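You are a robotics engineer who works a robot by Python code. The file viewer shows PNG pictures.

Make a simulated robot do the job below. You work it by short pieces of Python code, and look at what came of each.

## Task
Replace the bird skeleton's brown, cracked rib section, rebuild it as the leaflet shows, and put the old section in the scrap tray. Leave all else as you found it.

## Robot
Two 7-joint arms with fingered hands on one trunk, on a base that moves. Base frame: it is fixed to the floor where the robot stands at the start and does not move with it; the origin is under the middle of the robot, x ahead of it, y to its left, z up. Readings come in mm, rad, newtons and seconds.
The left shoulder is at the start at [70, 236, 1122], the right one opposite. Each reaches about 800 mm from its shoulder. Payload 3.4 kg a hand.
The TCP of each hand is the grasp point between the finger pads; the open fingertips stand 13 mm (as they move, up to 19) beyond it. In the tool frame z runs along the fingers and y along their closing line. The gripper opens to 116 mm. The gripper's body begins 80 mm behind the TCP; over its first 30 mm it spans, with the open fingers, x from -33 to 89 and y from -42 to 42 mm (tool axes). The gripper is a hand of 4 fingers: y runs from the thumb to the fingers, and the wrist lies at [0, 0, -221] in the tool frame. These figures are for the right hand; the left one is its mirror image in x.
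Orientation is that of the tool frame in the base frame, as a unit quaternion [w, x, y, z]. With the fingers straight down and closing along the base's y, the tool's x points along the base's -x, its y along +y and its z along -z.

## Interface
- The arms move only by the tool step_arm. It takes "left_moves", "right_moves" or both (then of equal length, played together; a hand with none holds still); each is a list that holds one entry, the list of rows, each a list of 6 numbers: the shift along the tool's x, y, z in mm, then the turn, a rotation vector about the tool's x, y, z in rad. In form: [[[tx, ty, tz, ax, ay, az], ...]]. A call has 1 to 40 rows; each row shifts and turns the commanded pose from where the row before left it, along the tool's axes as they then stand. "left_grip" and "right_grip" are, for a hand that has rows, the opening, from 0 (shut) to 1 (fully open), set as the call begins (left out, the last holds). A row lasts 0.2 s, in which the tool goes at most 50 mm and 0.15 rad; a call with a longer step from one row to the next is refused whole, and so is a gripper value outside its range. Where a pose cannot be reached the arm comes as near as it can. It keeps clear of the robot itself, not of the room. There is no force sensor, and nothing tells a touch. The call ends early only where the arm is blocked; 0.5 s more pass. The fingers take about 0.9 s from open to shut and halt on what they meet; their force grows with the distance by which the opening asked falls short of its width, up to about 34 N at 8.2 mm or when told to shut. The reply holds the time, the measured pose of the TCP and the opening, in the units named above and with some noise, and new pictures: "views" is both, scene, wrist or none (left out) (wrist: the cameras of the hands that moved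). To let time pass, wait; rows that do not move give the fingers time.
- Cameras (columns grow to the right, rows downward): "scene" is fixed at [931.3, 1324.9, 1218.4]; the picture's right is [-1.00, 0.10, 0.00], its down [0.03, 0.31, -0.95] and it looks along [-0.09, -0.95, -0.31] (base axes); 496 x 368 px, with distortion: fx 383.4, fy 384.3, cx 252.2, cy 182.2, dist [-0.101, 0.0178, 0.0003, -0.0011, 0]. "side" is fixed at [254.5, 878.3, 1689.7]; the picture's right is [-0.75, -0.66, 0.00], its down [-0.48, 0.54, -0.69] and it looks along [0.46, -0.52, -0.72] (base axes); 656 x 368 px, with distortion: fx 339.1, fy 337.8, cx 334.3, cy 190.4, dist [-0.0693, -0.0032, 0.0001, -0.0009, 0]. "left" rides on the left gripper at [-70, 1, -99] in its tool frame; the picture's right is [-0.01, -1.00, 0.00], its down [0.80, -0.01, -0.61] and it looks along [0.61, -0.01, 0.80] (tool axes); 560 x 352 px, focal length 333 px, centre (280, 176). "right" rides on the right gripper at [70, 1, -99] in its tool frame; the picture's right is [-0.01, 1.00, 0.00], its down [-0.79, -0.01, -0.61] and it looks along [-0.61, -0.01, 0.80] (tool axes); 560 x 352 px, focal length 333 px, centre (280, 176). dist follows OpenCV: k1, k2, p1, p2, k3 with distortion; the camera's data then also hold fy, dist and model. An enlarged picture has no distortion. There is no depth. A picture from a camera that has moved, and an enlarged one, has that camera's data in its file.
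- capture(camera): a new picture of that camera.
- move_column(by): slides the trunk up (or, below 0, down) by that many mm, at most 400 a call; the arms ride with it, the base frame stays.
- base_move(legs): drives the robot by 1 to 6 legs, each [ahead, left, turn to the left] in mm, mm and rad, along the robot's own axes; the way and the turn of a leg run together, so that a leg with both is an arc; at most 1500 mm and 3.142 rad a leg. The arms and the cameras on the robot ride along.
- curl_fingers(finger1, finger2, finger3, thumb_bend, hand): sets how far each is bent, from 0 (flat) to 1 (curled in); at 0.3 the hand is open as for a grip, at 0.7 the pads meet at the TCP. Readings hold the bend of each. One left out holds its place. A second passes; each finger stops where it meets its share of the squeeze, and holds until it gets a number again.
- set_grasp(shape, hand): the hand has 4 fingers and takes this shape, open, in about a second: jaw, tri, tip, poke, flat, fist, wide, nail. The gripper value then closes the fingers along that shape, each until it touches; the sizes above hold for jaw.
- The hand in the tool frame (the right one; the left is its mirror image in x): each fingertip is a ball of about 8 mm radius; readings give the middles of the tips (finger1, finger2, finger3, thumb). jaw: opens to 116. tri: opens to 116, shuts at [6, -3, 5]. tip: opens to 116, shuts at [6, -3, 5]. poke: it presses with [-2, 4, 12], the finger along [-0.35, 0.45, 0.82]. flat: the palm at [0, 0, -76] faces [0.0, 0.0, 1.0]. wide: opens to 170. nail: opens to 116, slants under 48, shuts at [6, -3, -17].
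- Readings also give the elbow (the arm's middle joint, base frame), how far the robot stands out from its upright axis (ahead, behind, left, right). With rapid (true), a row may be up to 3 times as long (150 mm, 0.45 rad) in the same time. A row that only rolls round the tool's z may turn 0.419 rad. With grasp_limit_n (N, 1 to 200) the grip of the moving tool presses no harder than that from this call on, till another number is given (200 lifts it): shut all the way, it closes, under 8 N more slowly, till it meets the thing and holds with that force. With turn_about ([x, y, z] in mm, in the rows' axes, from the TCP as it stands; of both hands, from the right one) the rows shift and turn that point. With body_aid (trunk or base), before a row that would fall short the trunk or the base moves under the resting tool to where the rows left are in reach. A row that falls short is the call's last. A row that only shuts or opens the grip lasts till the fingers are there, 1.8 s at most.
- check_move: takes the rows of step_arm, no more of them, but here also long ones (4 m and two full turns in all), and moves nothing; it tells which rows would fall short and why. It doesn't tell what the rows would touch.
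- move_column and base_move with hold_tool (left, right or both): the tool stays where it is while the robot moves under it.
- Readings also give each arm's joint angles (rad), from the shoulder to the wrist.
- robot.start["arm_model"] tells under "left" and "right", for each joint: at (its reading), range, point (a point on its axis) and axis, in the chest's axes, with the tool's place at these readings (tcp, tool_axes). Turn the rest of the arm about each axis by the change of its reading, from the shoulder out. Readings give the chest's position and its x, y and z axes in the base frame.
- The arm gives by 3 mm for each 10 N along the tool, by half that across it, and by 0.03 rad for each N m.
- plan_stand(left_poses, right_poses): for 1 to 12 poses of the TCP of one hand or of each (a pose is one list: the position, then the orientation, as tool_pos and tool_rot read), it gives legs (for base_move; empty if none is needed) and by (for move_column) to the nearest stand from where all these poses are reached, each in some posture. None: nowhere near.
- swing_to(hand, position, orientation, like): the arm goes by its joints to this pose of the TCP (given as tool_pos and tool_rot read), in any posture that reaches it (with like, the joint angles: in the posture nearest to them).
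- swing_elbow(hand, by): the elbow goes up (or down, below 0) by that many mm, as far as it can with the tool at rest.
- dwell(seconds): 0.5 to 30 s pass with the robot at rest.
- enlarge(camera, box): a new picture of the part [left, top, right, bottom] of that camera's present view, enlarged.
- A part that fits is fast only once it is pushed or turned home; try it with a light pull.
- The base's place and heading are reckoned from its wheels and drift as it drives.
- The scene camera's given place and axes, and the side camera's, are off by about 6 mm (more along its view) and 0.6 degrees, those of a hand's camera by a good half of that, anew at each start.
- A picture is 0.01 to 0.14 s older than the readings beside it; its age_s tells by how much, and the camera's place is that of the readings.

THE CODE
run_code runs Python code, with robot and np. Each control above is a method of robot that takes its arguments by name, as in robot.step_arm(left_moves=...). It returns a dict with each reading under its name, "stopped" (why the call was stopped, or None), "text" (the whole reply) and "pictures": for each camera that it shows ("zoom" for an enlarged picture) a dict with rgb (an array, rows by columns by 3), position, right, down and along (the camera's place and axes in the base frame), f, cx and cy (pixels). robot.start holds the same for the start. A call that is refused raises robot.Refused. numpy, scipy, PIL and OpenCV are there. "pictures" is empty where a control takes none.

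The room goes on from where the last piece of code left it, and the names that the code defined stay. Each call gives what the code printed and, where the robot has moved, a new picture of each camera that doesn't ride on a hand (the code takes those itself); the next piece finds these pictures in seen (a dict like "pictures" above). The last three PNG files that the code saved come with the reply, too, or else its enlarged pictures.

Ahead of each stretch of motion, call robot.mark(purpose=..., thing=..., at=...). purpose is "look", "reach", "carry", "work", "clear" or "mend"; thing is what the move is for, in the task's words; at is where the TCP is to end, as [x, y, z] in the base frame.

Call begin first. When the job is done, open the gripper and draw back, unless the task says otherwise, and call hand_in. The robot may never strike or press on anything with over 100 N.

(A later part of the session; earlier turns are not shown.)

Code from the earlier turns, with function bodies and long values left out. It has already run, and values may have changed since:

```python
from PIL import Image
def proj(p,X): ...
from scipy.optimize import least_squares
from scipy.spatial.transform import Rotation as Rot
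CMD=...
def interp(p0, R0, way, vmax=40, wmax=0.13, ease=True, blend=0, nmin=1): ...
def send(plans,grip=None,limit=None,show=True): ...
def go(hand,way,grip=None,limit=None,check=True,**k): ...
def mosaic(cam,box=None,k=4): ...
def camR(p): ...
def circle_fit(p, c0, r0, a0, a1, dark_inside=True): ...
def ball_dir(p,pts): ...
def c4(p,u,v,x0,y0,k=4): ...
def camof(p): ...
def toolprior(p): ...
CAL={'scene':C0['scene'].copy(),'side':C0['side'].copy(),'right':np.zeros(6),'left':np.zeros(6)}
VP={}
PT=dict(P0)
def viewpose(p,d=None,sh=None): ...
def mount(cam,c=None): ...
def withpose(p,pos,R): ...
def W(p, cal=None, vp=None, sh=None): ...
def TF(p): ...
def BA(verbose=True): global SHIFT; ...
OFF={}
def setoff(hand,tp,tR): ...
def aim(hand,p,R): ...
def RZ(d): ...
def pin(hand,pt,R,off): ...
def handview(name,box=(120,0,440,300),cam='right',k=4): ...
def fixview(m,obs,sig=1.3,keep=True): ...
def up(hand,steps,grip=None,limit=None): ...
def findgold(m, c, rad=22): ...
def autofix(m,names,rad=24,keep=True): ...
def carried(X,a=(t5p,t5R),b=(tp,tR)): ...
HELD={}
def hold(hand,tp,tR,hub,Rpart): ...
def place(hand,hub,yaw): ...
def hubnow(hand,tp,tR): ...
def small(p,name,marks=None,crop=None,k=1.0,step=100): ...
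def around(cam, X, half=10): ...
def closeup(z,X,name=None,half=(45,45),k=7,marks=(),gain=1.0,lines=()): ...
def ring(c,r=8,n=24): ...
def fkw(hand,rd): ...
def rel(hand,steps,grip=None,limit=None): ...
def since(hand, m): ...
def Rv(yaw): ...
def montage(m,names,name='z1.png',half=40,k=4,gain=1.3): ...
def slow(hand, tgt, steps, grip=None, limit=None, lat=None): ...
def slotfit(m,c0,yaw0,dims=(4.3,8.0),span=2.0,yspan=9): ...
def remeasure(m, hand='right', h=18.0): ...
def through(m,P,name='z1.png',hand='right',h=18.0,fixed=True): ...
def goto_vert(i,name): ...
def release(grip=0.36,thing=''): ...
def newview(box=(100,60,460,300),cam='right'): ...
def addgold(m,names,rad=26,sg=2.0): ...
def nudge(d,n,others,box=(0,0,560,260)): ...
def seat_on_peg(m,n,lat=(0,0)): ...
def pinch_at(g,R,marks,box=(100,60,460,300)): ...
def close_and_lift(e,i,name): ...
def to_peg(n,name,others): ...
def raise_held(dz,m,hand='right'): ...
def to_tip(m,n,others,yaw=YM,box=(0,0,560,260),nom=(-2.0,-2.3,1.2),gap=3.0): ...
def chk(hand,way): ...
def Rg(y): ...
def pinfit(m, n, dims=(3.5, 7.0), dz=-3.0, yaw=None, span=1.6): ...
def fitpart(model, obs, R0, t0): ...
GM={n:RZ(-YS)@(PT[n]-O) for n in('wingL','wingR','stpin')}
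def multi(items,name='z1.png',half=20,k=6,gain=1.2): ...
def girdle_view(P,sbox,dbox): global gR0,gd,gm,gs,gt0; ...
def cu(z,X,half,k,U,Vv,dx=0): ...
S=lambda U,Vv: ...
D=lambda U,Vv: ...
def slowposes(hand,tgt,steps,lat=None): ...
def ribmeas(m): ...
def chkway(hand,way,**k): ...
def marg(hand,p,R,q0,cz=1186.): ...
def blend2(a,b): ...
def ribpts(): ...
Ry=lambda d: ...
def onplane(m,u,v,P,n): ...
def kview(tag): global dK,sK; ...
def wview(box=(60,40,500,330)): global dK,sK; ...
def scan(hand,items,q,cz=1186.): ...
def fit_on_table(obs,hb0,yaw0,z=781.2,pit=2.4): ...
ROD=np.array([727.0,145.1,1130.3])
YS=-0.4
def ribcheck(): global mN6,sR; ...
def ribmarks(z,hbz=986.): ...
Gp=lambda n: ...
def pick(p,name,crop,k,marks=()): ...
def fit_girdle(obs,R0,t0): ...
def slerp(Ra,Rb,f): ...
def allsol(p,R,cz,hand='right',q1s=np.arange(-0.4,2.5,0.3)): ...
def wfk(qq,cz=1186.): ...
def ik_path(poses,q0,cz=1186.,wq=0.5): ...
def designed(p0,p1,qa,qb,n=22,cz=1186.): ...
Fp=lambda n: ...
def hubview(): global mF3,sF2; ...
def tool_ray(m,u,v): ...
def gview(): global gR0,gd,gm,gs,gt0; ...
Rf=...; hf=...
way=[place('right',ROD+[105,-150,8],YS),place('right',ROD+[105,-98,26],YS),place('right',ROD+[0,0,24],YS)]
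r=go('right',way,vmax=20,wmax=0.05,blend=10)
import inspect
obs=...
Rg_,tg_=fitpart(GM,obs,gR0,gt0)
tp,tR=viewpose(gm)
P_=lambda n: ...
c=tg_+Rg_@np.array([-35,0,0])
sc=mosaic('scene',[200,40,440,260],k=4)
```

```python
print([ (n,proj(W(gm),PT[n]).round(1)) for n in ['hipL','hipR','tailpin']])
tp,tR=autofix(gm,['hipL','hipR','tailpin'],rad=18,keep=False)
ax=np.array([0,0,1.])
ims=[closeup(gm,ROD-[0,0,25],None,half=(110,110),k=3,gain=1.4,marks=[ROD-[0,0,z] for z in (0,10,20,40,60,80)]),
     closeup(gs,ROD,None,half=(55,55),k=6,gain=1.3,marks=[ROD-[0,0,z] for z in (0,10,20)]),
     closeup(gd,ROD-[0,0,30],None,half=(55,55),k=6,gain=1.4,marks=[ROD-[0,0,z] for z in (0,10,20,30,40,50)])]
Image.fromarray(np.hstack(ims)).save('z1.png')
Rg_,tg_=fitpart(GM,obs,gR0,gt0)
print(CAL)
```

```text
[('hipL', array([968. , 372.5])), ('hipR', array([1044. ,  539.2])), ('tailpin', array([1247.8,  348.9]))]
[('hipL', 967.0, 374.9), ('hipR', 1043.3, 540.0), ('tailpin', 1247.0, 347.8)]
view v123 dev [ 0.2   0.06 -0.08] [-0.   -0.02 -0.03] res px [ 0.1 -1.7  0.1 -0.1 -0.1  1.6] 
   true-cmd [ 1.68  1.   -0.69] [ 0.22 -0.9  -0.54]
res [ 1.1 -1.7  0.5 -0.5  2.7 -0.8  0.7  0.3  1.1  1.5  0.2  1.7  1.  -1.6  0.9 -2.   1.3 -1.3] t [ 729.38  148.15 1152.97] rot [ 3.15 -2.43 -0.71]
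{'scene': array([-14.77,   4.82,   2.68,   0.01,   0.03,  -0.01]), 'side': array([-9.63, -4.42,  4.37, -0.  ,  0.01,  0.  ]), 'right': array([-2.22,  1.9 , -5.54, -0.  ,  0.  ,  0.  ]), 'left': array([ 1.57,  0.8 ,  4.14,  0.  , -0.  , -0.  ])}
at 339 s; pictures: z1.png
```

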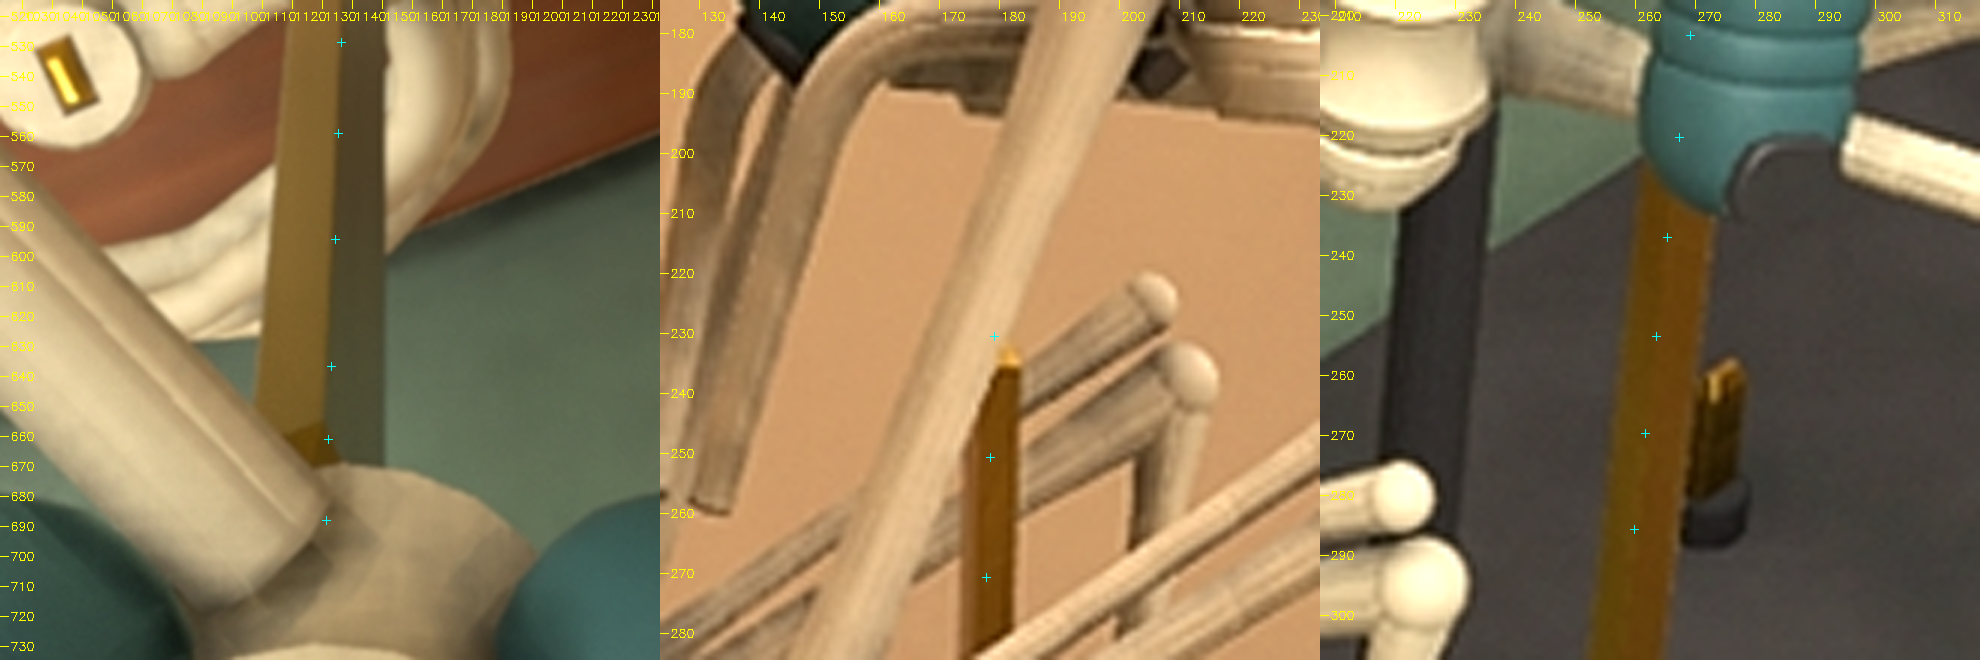

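```python
def fitrel(model,obs,rodobs,m,R0,t0,pts=()):
    # part pose relative to the rod; each fixed picture has a free pixel shift, the hand picture a small free pose
    pics=[]
    for o in list(obs)+list(rodobs):
        p=o[1] if isinstance(o[0],str) else o[0]
        if camof(p) in('scene','side') and not any(p is q for q in pics): pics.append(p)
    def f(x):
        R=Rot.from_rotvec(x[:3]).as_matrix()@R0;d=x[6:12];wm=W(m,vp={m['view']:d}) if m is not None else None
        def pr(p,X):
            if p is m: return proj(wm,X)
            i=[q is p for q in pics].index(True);return proj(W(p),X)+x[12+2*i:14+2*i]
        sg=lambda p:1.5 if p is m else 0.6
        r=[(pr(p,t0+x[3:6]+R@model[n])-[u,v])/sg(p) for n,p,u,v in obs]
        for p,u,v in rodobs:
            a,b=pr(p,ROD),pr(p,ROD-[0,0,60]);t=(b-a)/np.linalg.norm(b-a);r.append([(np.array([u,v])-a)@np.array([-t[1],t[0]])/sg(p)*1.3])
        for n,u,v in pts: r.append((proj(wm,PT[n])-[u,v])/2.0)
        return np.r_[np.concatenate(r),x[:3]/0.3,x[3:6]/20,d/[1.2,1.2,1.2,.002,.002,.002],x[12:]/1.5]
    n=12+2*len(pics);s=least_squares(f,np.zeros(n),x_scale=[.01]*3+[1]*6+[.002]*3+[1]*(n-12));R=Rot.from_rotvec(s.x[:3]).as_matrix()@R0;t=t0+s.x[3:6]
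    sd=np.sqrt(np.diag(np.linalg.inv(s.jac.T@s.jac)))
    print('res',s.fun[:-n].round(1),'\n hub-ROD',(t-ROD).round(2),'+-',sd[3:6].round(2),'rot',np.degrees(Rot.from_matrix(R).as_rotvec()).round(2),'+-',np.degrees(sd[:3]).round(2),'\n view',s.x[6:9].round(2),np.degrees(s.x[9:12]).round(2),'shifts',s.x[12:].round(1))
    if m is not None: VP[m['view']]=s.x[6:12]
    return R,t
rodobs=[(gs,178.6,250),(gs,178.1,270),(gm,1128.5,650),(gm,1132.5,560),(gd,265,253),(gd,260.3,295)]
Rg_,tg_=fitrel(GM,obs,rodobs,gm,gR0,gt0,pts=gm['obs'])
tp,tR=viewpose(gm);hold('right',tp,tR,tg_,Rg_);setoff('right',tp,tR);print(OFF['right'][0],HELD)
tg=place('right',ROD+[0,0,8],YS);print(tg[0],np.degrees(Rot.from_matrix(tg[1]@CMD['right'][1].T).as_rotvec()), 'tool z',tg[1][:,2])
way=[tg]+[place('right',ROD+[0,0,z],YS) for z in(-20,-50,-80)]
chk('right',interp(*CMD['right'],way))
```

```text
res [ 0.2 -0.4 -0.2  0.   1.6 -1.2 -1.3  0.2  0.   0.9 -0.9  0.2 -0.2  0.4  0.4 -0.3  0.7 -0.3  0.4  0.1 -0.4 -0.2 -0.4 -0.5 -0.4 -0.5 -0.4  0.3 -0.3  1.2] 
 hub-ROD [ 2.91  3.37 22.49] +- [0.16 0.28 0.51] rot [ 3.07 -2.07 -0.79] +- [0.14 0.21 0.12] 
 view [ 1.01  0.47 -0.45] [-0.07  0.1   0.  ] shifts [ 0.2 -0.5  1.   1.3]
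[ 2.5   1.42 -1.06] {'right': (array([-21.56,  -0.28,  12.4 ]), array([[ 0.37,  0.91,  0.2 ],
       [ 0.93, -0.37, -0.03],
       [ 0.04,  0.19, -0.98]]))}
[ 732.38  160.66 1155.74] [-3.07  2.06  0.43] tool z [ 0.03  0.19 -0.98]
every row is in reach
at 339 s; pictures: scene, side
```

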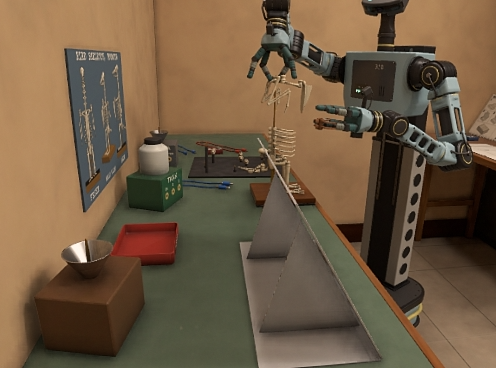

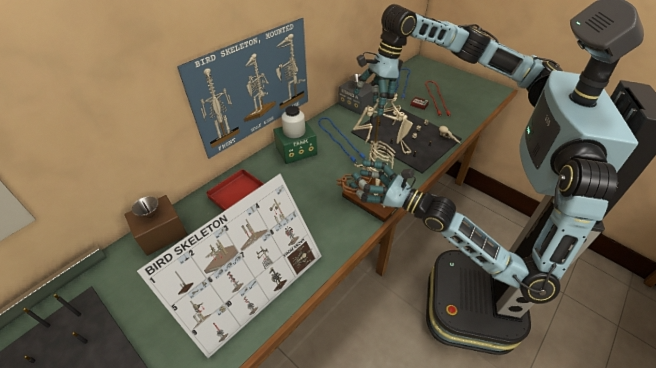

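```python
robot.mark(purpose='carry',thing='shoulder frame with wings and breastbone',at=(place('right',ROD+[0,0,-80],YS)[0]).round().tolist())
tg=place('right',ROD+[0,0,4],YS)
r=slow('right',tg,[4,6,5,3,1.5],lat=[4,4,2,0.5,0.01])
gview()
```

```text
right t 340.8 n 5 stop None pos [ 733.4  160.7 1149.7] dpos [ 1.  0. -2.] drot(deg) [-0.03 -1.02 -0.77] gap 117.2 q [ 1.86  0.02 -1.38  0.77  1.65 -1.7   1.68] chest z 1184.3
right [693.6 307.1]; right [1131.8  815.3]; right [1212.7 1273.7]; scene [227.8 152.1]; scene [184.4 139.5]; scene [330.9 167.3]; scene [176.9 150.8]; side [222.  188.5]; side [366.3  87.6]; side [406.1 205.5];
at 341 s; pictures: scene, side, z2.png, z3.png, z1.png
```

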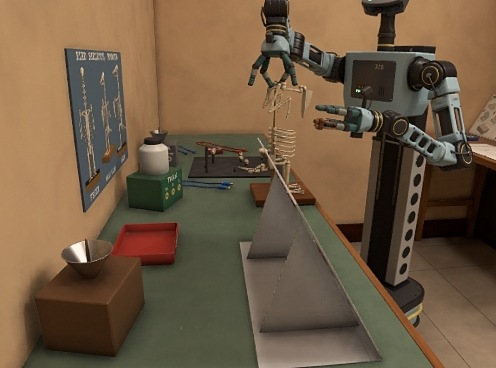

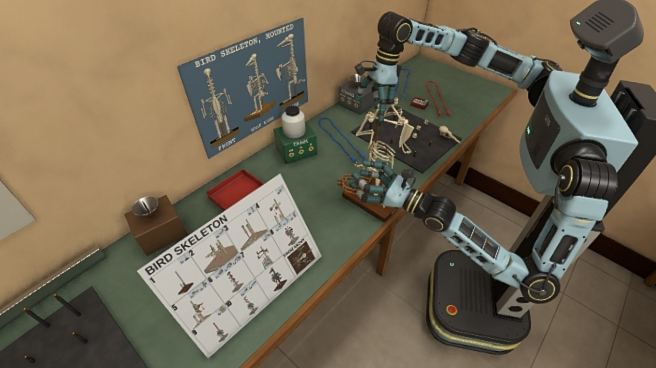

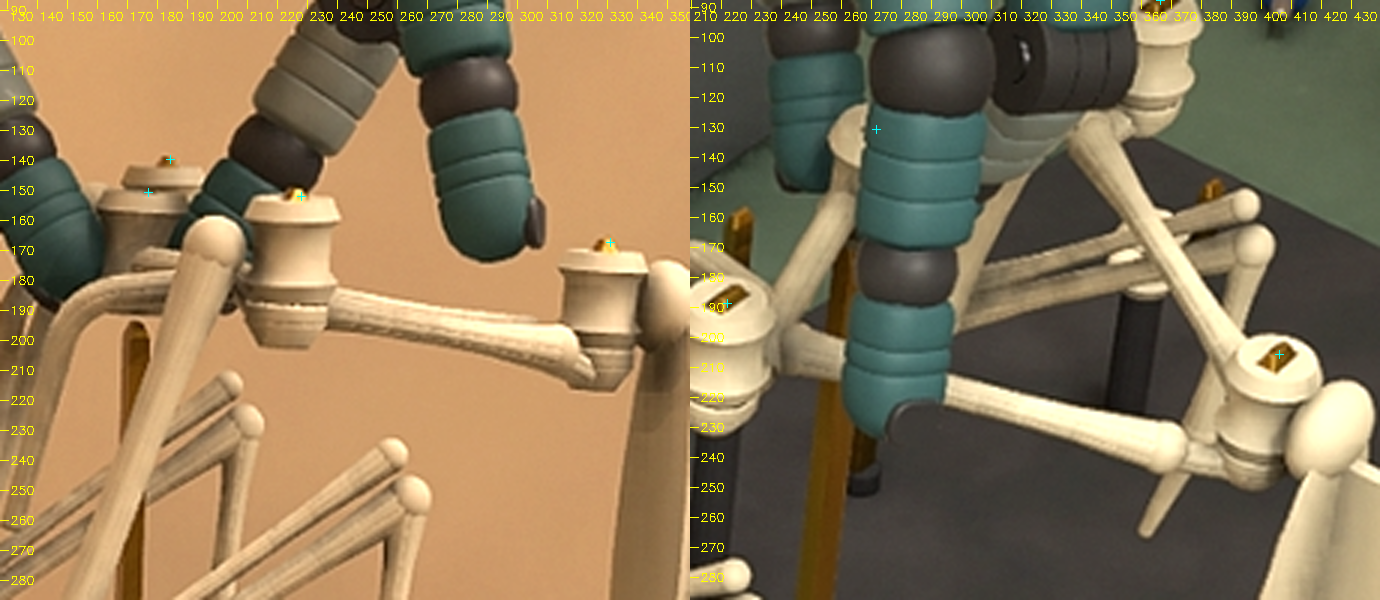

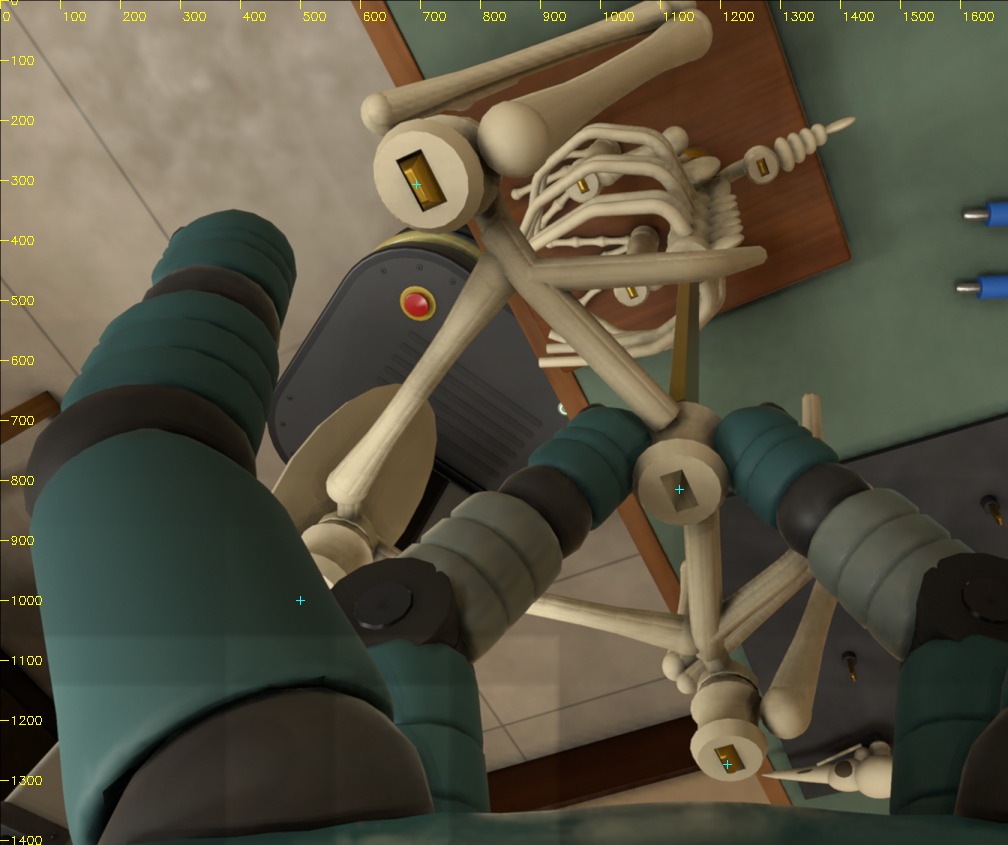

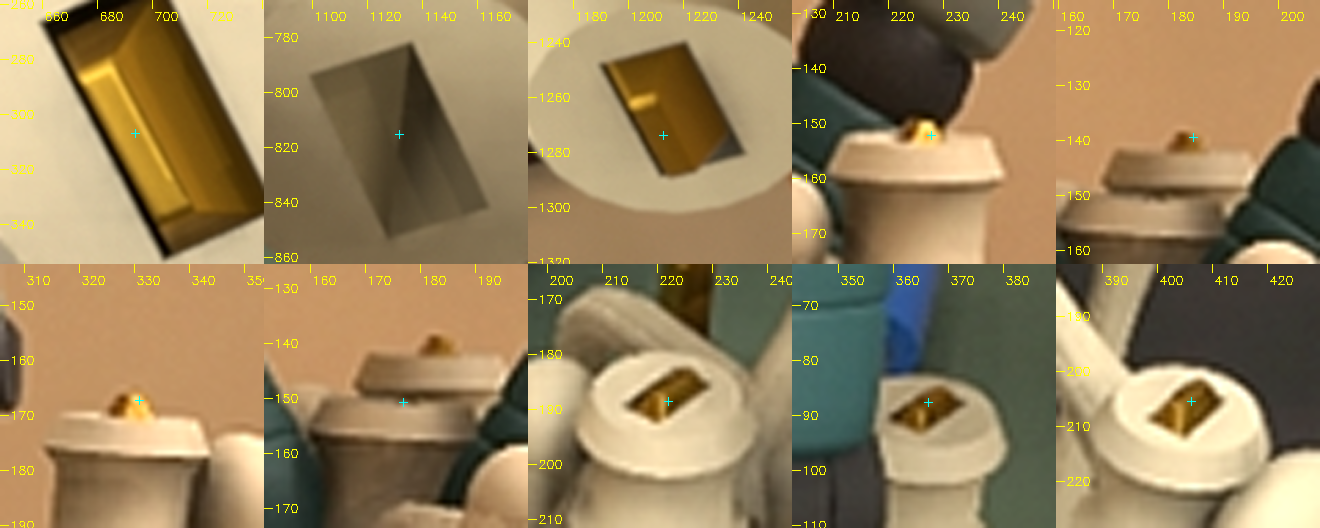

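```python
autofix(gm,['hipL','hipR','tailpin'],rad=18,keep=False)
ims=[closeup(gm,ROD-[0,0,35],None,half=(110,110),k=3,gain=1.4,marks=[ROD-[0,0,z] for z in (0,10,20,40,60,80)]),
     closeup(gs,ROD+[0,0,5],None,half=(47,55),k=6,gain=1.3,marks=[ROD-[0,0,z] for z in (0,10,20)]+[gt0,gt0+gR0@GM['top']]),
     closeup(gd,ROD-[0,0,30],None,half=(55,55),k=6,gain=1.4,marks=[ROD-[0,0,z] for z in (0,10,20,30,40,50)])]
Image.fromarray(np.hstack(ims)).save('z1.png')
print(gt0-ROD,np.degrees(Rot.from_matrix(gR0).as_rotvec()))
print([proj(W(p),ROD-[0,0,z]).round(1) for p in(gm,gs,gd) for z in(0,20,40)])
```

```text
[('hipL', 968.7, 309.3), ('hipR', 1051.2, 486.1), ('tailpin', 1269.0, 277.0)]
view v124 dev [0.03 0.04 0.07] [-0.01 -0.01 -0.06] res px [-0.2 -2.6 -0.6 -0.2  0.8  3.4] 
   true-cmd [ 1.18  0.18 -1.68] [ 0.04 -0.98 -0.82]
[-1.37 -1.26  3.31] [-0.1  -0.19 -0.66]
[array([1143.1,  706.8]), array([1145.3,  637.7]), array([1147. ,  581.8]), array([173.2, 194.1]), array([171.9, 234.2]), array([170.7, 273.8]), array([263.7, 167.7]), array([259.9, 201.4]), array([256.1, 234.2])]
at 341 s; pictures: z1.png
```

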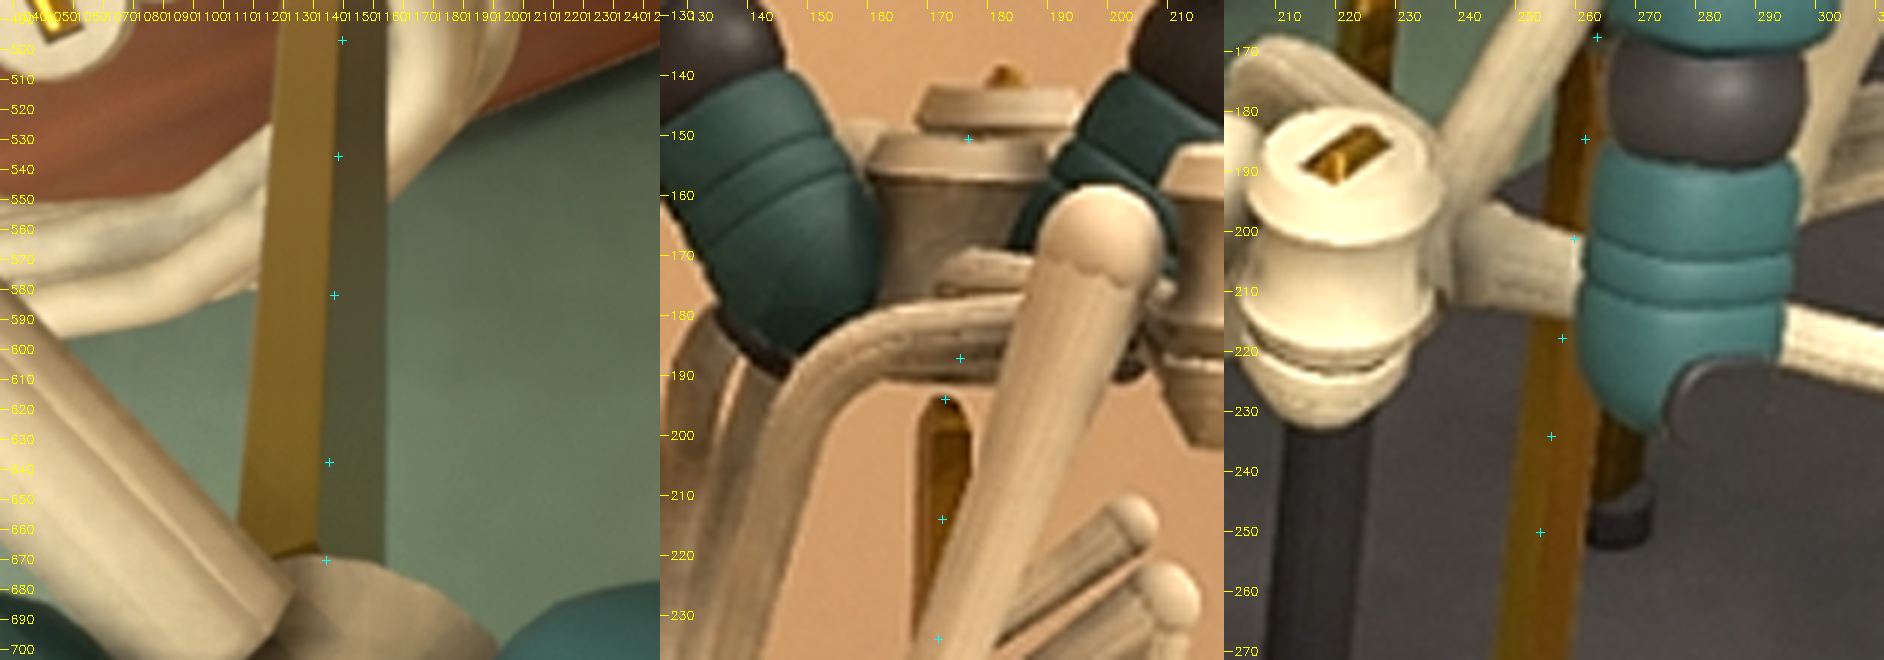

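```python
obs=[('top',gm,1131.5,817),('wingL',gm,694,307),('top',gs,175.2,149.5),('wingL',gs,225.5,149.8),('wingR',gs,182.8,138.6),('stpin',gs,329.2,166.3),('wingL',gd,222,186),('wingR',gd,366,87),('stpin',gd,405.3,205)]
rodobs=[(gs,172.9,203),(gm,1140.3,650),(gm,1145.3,530),(gd,255,250),(gd,253.1,268)]
Rg_,tg_=fitrel(GM,obs,rodobs,gm,gR0,gt0,pts=gm['obs'])
tp,tR=viewpose(gm);print('true-cmd',tp-CMD['right'][0]);print(tR.T@(tg_-tp),HELD['right'][0])
```

```text
res [ 0.7 -0.2 -0.2  0.1 -0.1 -0.5  0.4 -0.   0.5  0.4  0.1  0.3 -0.8  0.4  0.5 -0.   0.2 -0.4 -0.6  0.1 -0.1  0.1 -0.2 -0.4 -1.4 -0.7 -0.2  0.1  1.7] 
 hub-ROD [-0.56 -1.35  3.9 ] +- [0.16 0.27 0.51] rot [ 0.24 -0.44 -0.83] +- [0.14 0.22 0.12] 
 view [ 0.65 -0.18  0.27] [ 0.03  0.09 -0.04] shifts [-0.3 -0.4  0.7  0.2]
true-cmd [ 1.8  -0.03 -1.47]
[-21.35  -0.14  12.12] [-21.56  -0.28  12.4 ]
at 341 s; pictures: none, as the robot has not moved
```

```python
hold('right',tp,tR,tg_,Rg_);setoff('right',tp,tR)
tg=place('right',ROD+[0,0.1,1.8],YS);print(tg[0]-CMD['right'][0])
r=slow('right',tg,[1,1],lat=[2,1])
def gcheck():
    gview();autofix(gm,['hipL','hipR','tailpin'],rad=18,keep=False)
    ims=[closeup(gm,ROD-[0,0,35],None,half=(110,110),k=3,gain=1.4,marks=[ROD-[0,0,z] for z in (0,10,20,40,60,80)]),
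     closeup(gs,ROD+[0,0,5],None,half=(47,55),k=6,gain=1.3,marks=[ROD-[0,0,z] for z in (0,10,20)]+[gt0,gt0+gR0@GM['top']]),
     closeup(gd,ROD-[0,0,30],None,half=(55,55),k=6,gain=1.4,marks=[ROD-[0,0,z] for z in (0,10,20,30,40,50)])]
    Image.fromarray(np.hstack(ims)).save('z4.png')
    print(gt0-ROD,np.degrees(Rot.from_matrix(gR0).as_rotvec()))
gcheck()
```

```text
[ 0.56  1.57 -2.23]
right t 341.7 n 2 stop None pos [ 734.2  163.6 1148.9] dpos [ 1.3  1.4 -0.6] drot(deg) [ 0.42 -0.79 -0.81] gap 117.2 q [ 1.85  0.   -1.38  0.74  1.65 -1.71  1.66] chest z 1184.3
right [693.7 307.2]; right [1132.6  816.7]; right [1212.2 1273. ]; scene [234.1 152.4]; scene [189.1 141.5]; scene [336.5 168. ]; scene [182.3 152.1]; side [224.3 190.1]; side [367.4  90.1]; side [408.4 206.9]; 
[('hipL', 976.1, 314.0), ('hipR', 1055.6, 489.4), ('tailpin', 1277.1, 283.9)]
view v125 dev [ 0.36 -0.68  0.18] [-0.05 -0.03 -0.04] res px [-0.3 -3.6  0.3  0.6  0.5  3.1] 
   true-cmd [ 1.53  0.22 -0.22] [ 0.36 -0.89 -0.74]
[-0.59  1.11  2.78] [ 0.34  0.02 -0.3 ]
at 342 s; pictures: scene, side, z3.png, z1.png, z4.png
```

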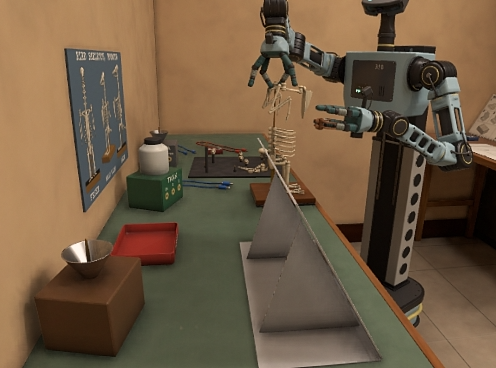

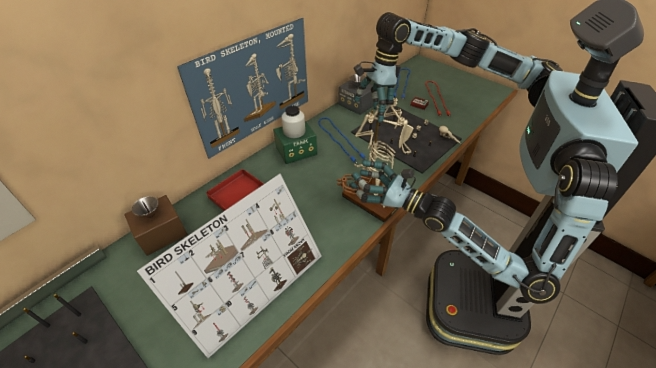

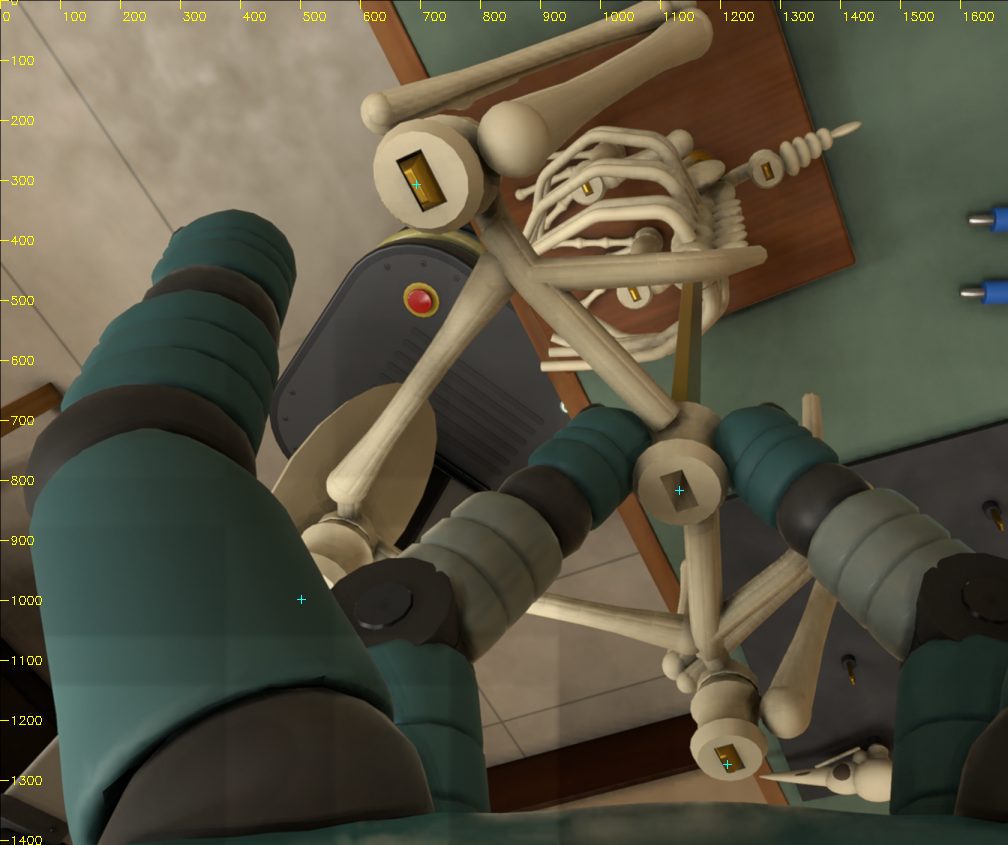

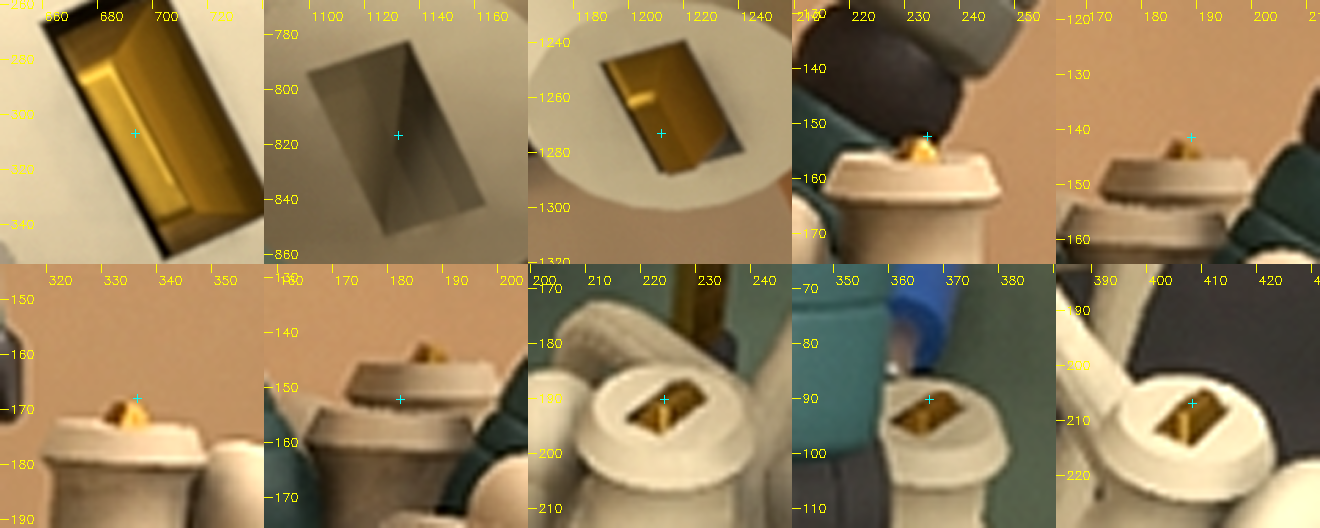

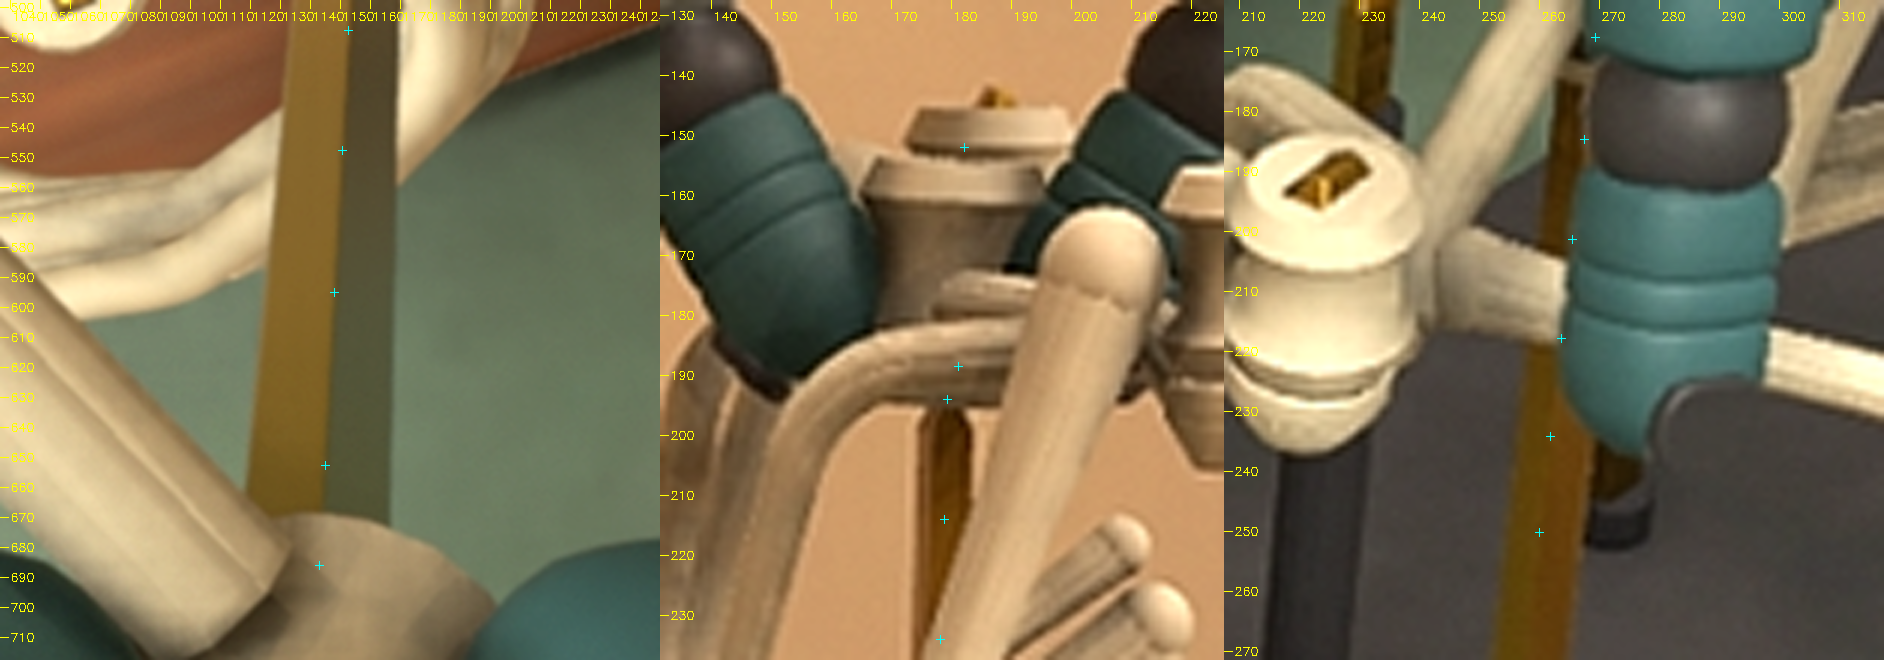

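```python
obs=[('top',gm,1131,816.5),('wingL',gm,694,307),('top',gs,180.2,153.6),('wingL',gs,231.7,153),('wingR',gs,187.3,142.5),('stpin',gs,334.7,168.7),('wingL',gd,224.3,191),('wingR',gd,366.8,91.5),('stpin',gd,408,208.7)]
rodobs=[(gs,178.9,203),(gm,1143.3,655),(gm,1151,530),(gd,261,250),(gd,259.1,268)]
Rg_,tg_=fitrel(GM,obs,rodobs,gm,gR0,gt0,pts=gm['obs'])
tp,tR=viewpose(gm);print('true-cmd',tp-CMD['right'][0]);print(tR.T@(tg_-tp),HELD['right'][0])
```

```text
res [ 0.6 -0.4 -0.2  0.1  0.3 -0.9  0.3  0.3  0.2  0.2 -0.2  0.4 -0.4  0.2  0.9  0.3 -0.  -0.7 -0.4  0.   0.4 -0.1 -0.4 -0.2 -1.5  0.1  0.7  0.4  1.9] 
 hub-ROD [0.08 0.76 2.22] +- [0.17 0.27 0.51] rot [ 0.43  0.03 -0.38] +- [0.14 0.22 0.12] 
 view [ 0.75 -0.39 -0.38] [-0.1   0.06 -0.02] shifts [-0.4 -0.1  0.7  1.1]
true-cmd [ 1.93  0.51 -0.78]
[-21.36  -0.21  12.34] [-21.35  -0.14  12.12]
at 342 s; pictures: none, as the robot has not moved
```

```python
hold('right',tp,tR,tg_,Rg_);setoff('right',tp,tR)
r=rel('right',[[0,-0.35,-1.5],[0,-0.15,-2],[0,0,-2],[0,0,-2.5],[0,0,-2]])
gcheck()
```

```text
right t 343.1 n 5 stop None pos [ 735.2  162.1 1137.9] dpos [ 2.3  0.4 -1.6] drot(deg) [ 0.29 -1.02 -0.83] gap 117.2 q [ 1.83  0.02 -1.38  0.79  1.64 -1.69  1.68] chest z 1184.3
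right [693.6 307.1]; right [1132.   815.9]; right [1211.  1270.3]; scene [232.4 152.2]; scene [188.3 139.8]; scene [335.  167.2]; scene [181.1 151. ]; side [223.1 191.2]; side [365.7  91.5]; side [405.7 208.6]; 
[('hipL', 969.8, 321.0), ('hipR', 1051.4, 499.9), ('tailpin', 1279.1, 288.9)]
view v126 dev [-0.16 -0.25  0.29] [-0.03  0.01 -0.04] res px [-1.  -4.6  0.5  0.8  0.5  2.8] 
   true-cmd [ 1.23  0.15 -1.34] [ 0.36 -0.97 -0.83]
[-0.43  0.18 -8.68] [ 0.5  -0.15 -0.44]
at 343 s; pictures: scene, side, z3.png, z1.png, z4.png
```

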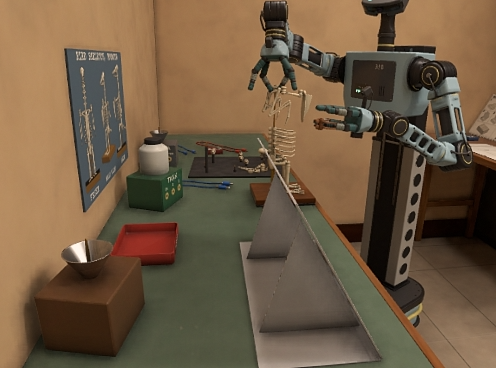

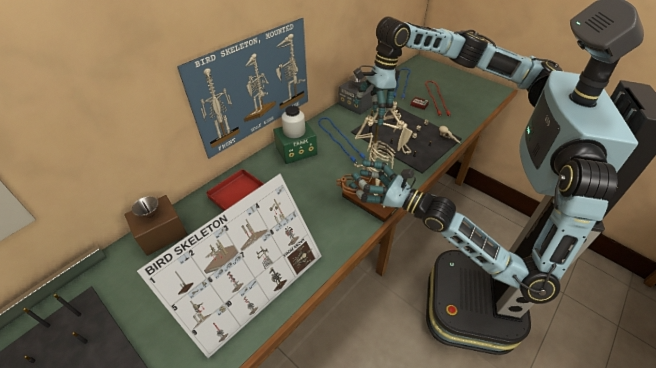

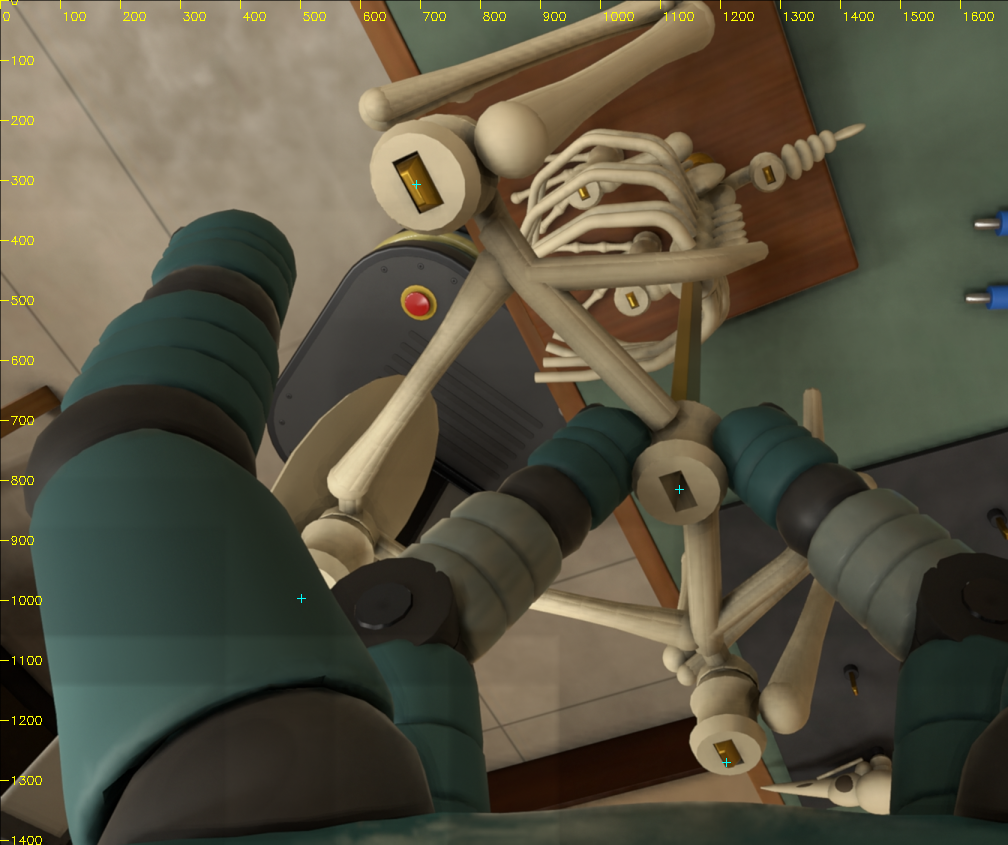

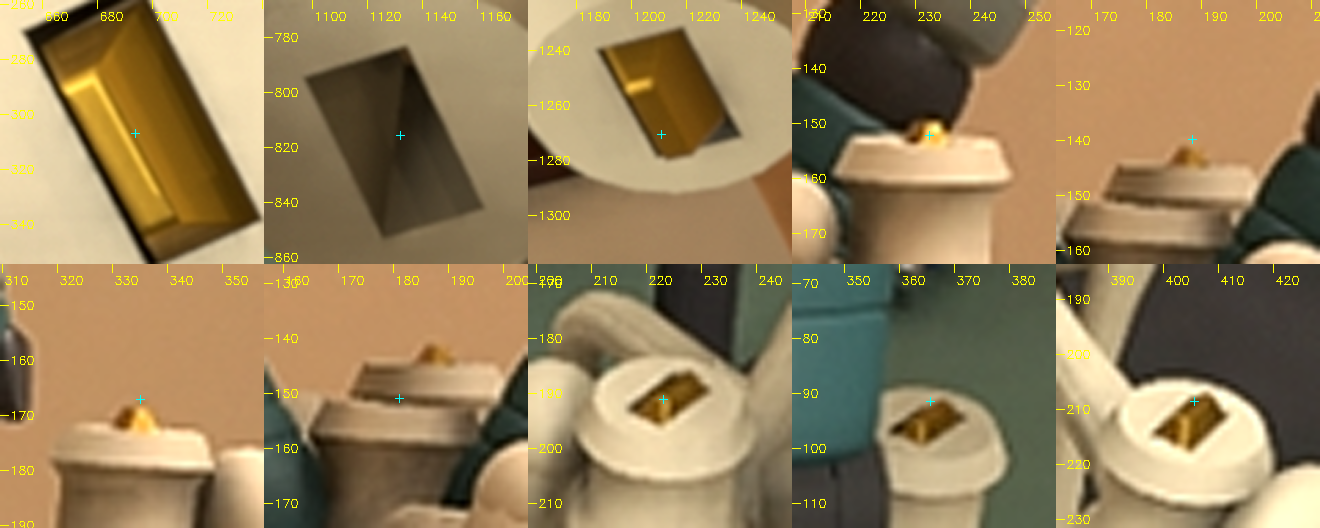

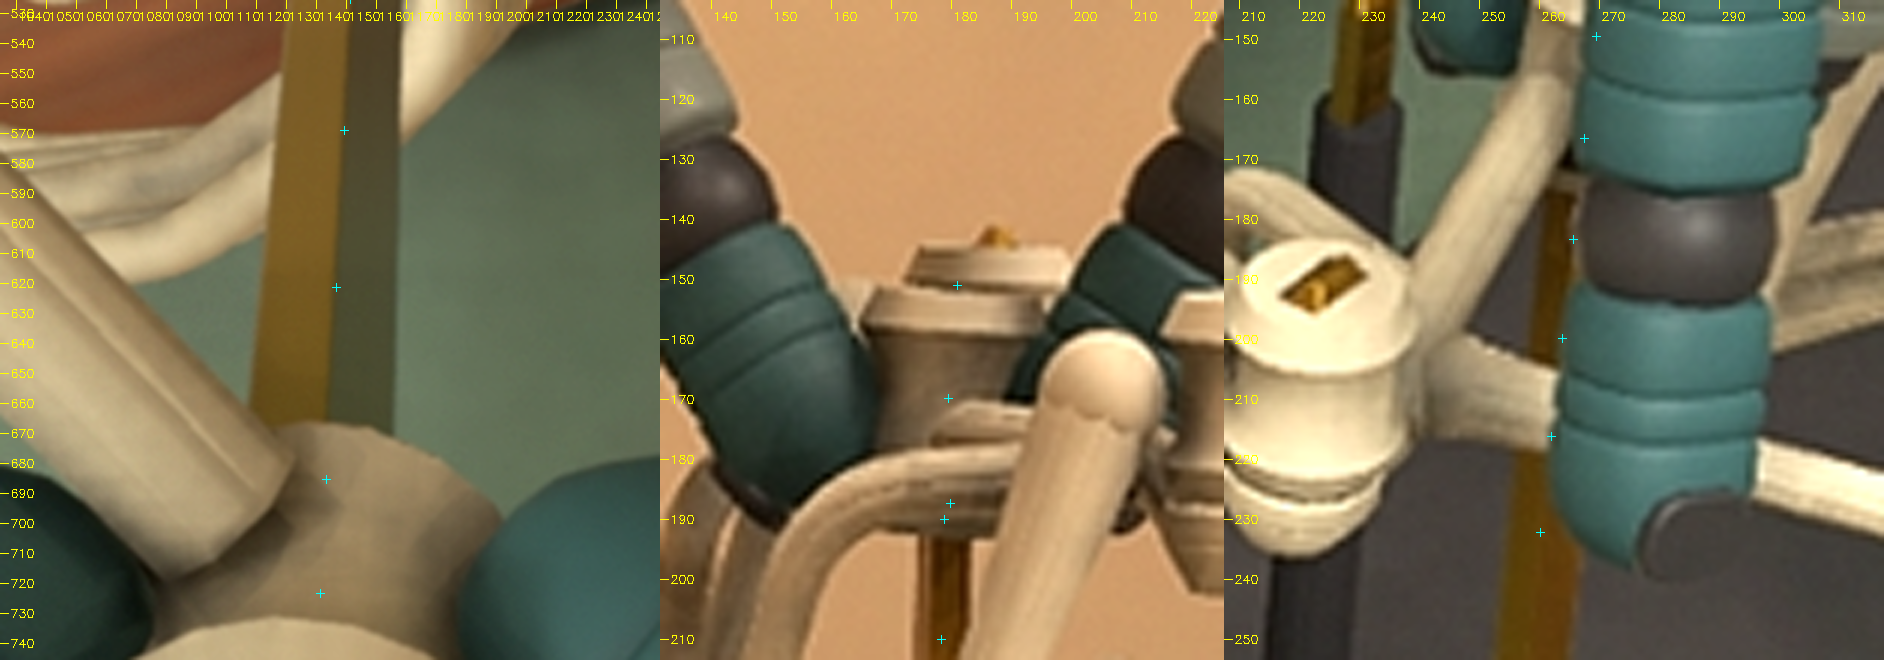

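```python
PIN=np.array([-19.5,-0.1,5.0])
p0,R0=CMD['right'];pc=p0+R0@PIN;print('pinch cmd',pc,'true',pc+OFF['right'][0])
hb0=1121.6
def gp(hb,ang):
    R=R0@Ry(ang);return (pc+[0,0,hb-hb0]-R@PIN,R)
for a in(-34,34):
    print(a,gp(1030,a)[1][:,2].round(2))
def tiptool(hb,ang):
    p,R=gp(hb,ang);Rt=OFF['right'][1]@R;return (Rt.T@(ROD-(p+OFF['right'][0]))).round(1)
sg=-1 if gp(1030,-34)[1][1,2]>0.5 else 1
prof=[(1112,0),(1100,0),(1090,3),(1080,9),(1070,16),(1060,23),(1050,29),(1040,33),(1031,35),(1024,35),(1020,35),(1012,35)]
for hb,a in prof: print(hb,a,tiptool(hb,sg*a))
chk('right',[gp(hb,sg*a) for hb,a in prof])
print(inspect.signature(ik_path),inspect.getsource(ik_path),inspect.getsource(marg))
```

```text
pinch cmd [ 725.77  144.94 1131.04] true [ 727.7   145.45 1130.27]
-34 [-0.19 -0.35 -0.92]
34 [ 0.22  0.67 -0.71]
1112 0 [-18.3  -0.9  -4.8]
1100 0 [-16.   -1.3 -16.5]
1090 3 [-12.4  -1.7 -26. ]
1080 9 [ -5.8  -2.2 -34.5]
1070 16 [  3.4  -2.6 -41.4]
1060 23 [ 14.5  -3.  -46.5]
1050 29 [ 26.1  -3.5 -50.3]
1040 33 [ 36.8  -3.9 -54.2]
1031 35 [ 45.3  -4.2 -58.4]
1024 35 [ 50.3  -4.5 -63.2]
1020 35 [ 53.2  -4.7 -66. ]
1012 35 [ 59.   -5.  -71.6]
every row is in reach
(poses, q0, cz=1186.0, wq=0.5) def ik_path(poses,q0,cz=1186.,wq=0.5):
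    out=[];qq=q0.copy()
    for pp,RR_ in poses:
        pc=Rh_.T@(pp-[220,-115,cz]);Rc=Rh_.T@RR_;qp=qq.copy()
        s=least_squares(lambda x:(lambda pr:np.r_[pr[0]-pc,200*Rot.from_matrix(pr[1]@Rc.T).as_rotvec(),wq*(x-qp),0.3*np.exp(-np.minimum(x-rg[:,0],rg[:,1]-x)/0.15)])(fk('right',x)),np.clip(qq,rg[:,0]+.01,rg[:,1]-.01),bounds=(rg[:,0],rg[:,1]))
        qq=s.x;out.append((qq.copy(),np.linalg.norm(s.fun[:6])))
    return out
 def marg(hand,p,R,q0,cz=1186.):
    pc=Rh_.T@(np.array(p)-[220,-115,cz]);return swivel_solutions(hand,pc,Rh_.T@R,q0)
at 343 s; pictures: scene, side
```

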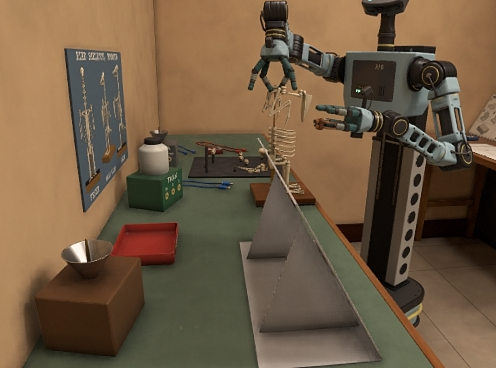

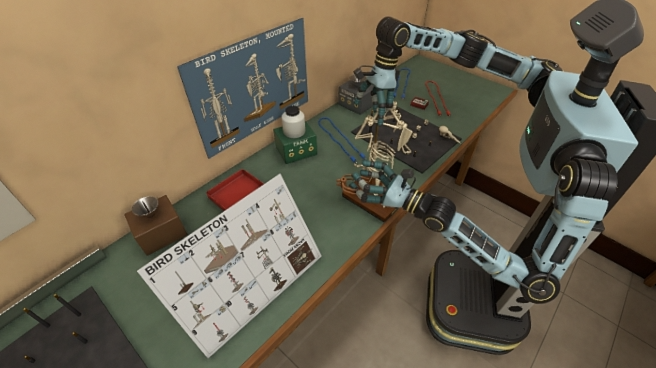

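```python
robot.mark(purpose='carry',thing='shoulder frame with wings and breastbone',at=gp(1016,35)[0].round().tolist())
HB=[1121.6,1112,1100,1090,1080,1070,1060,1050,1040,1031,1024,1010];AN=[0,0,0.5,3,9,16,23,29,33,35,35,35]
gq=lambda hb:gp(hb,np.interp(-hb,-np.array(HB),AN))
r=send({'right':[gq(h) for h in [1119,1114,1108,1102,1096,1091,1086,1082,1078,1074,1070,1066,1063,1061,1060]]})
gm=newview((0,0,420,352));small(gm,'z3.png',k=0.6)
sc=mosaic('scene',[240,50,340,170],k=6);sd=mosaic('side',[340,60,440,180],k=6)
Image.fromarray(np.hstack([sc['rgb'],sd['rgb']])).save('z1.png')
```

```text
right t 346.7 n 15 stop None pos [ 733.7  156.2 1084. ] dpos [ 2.2 -1.  -0.4] drot(deg) [-0.21 -0.61 -0.53] gap 117.2 q [ 1.65  0.46 -1.41  1.53  1.44 -1.21  1.98] chest z 1184.3
at 347 s; pictures: scene, side, z3.png, z1.png
```

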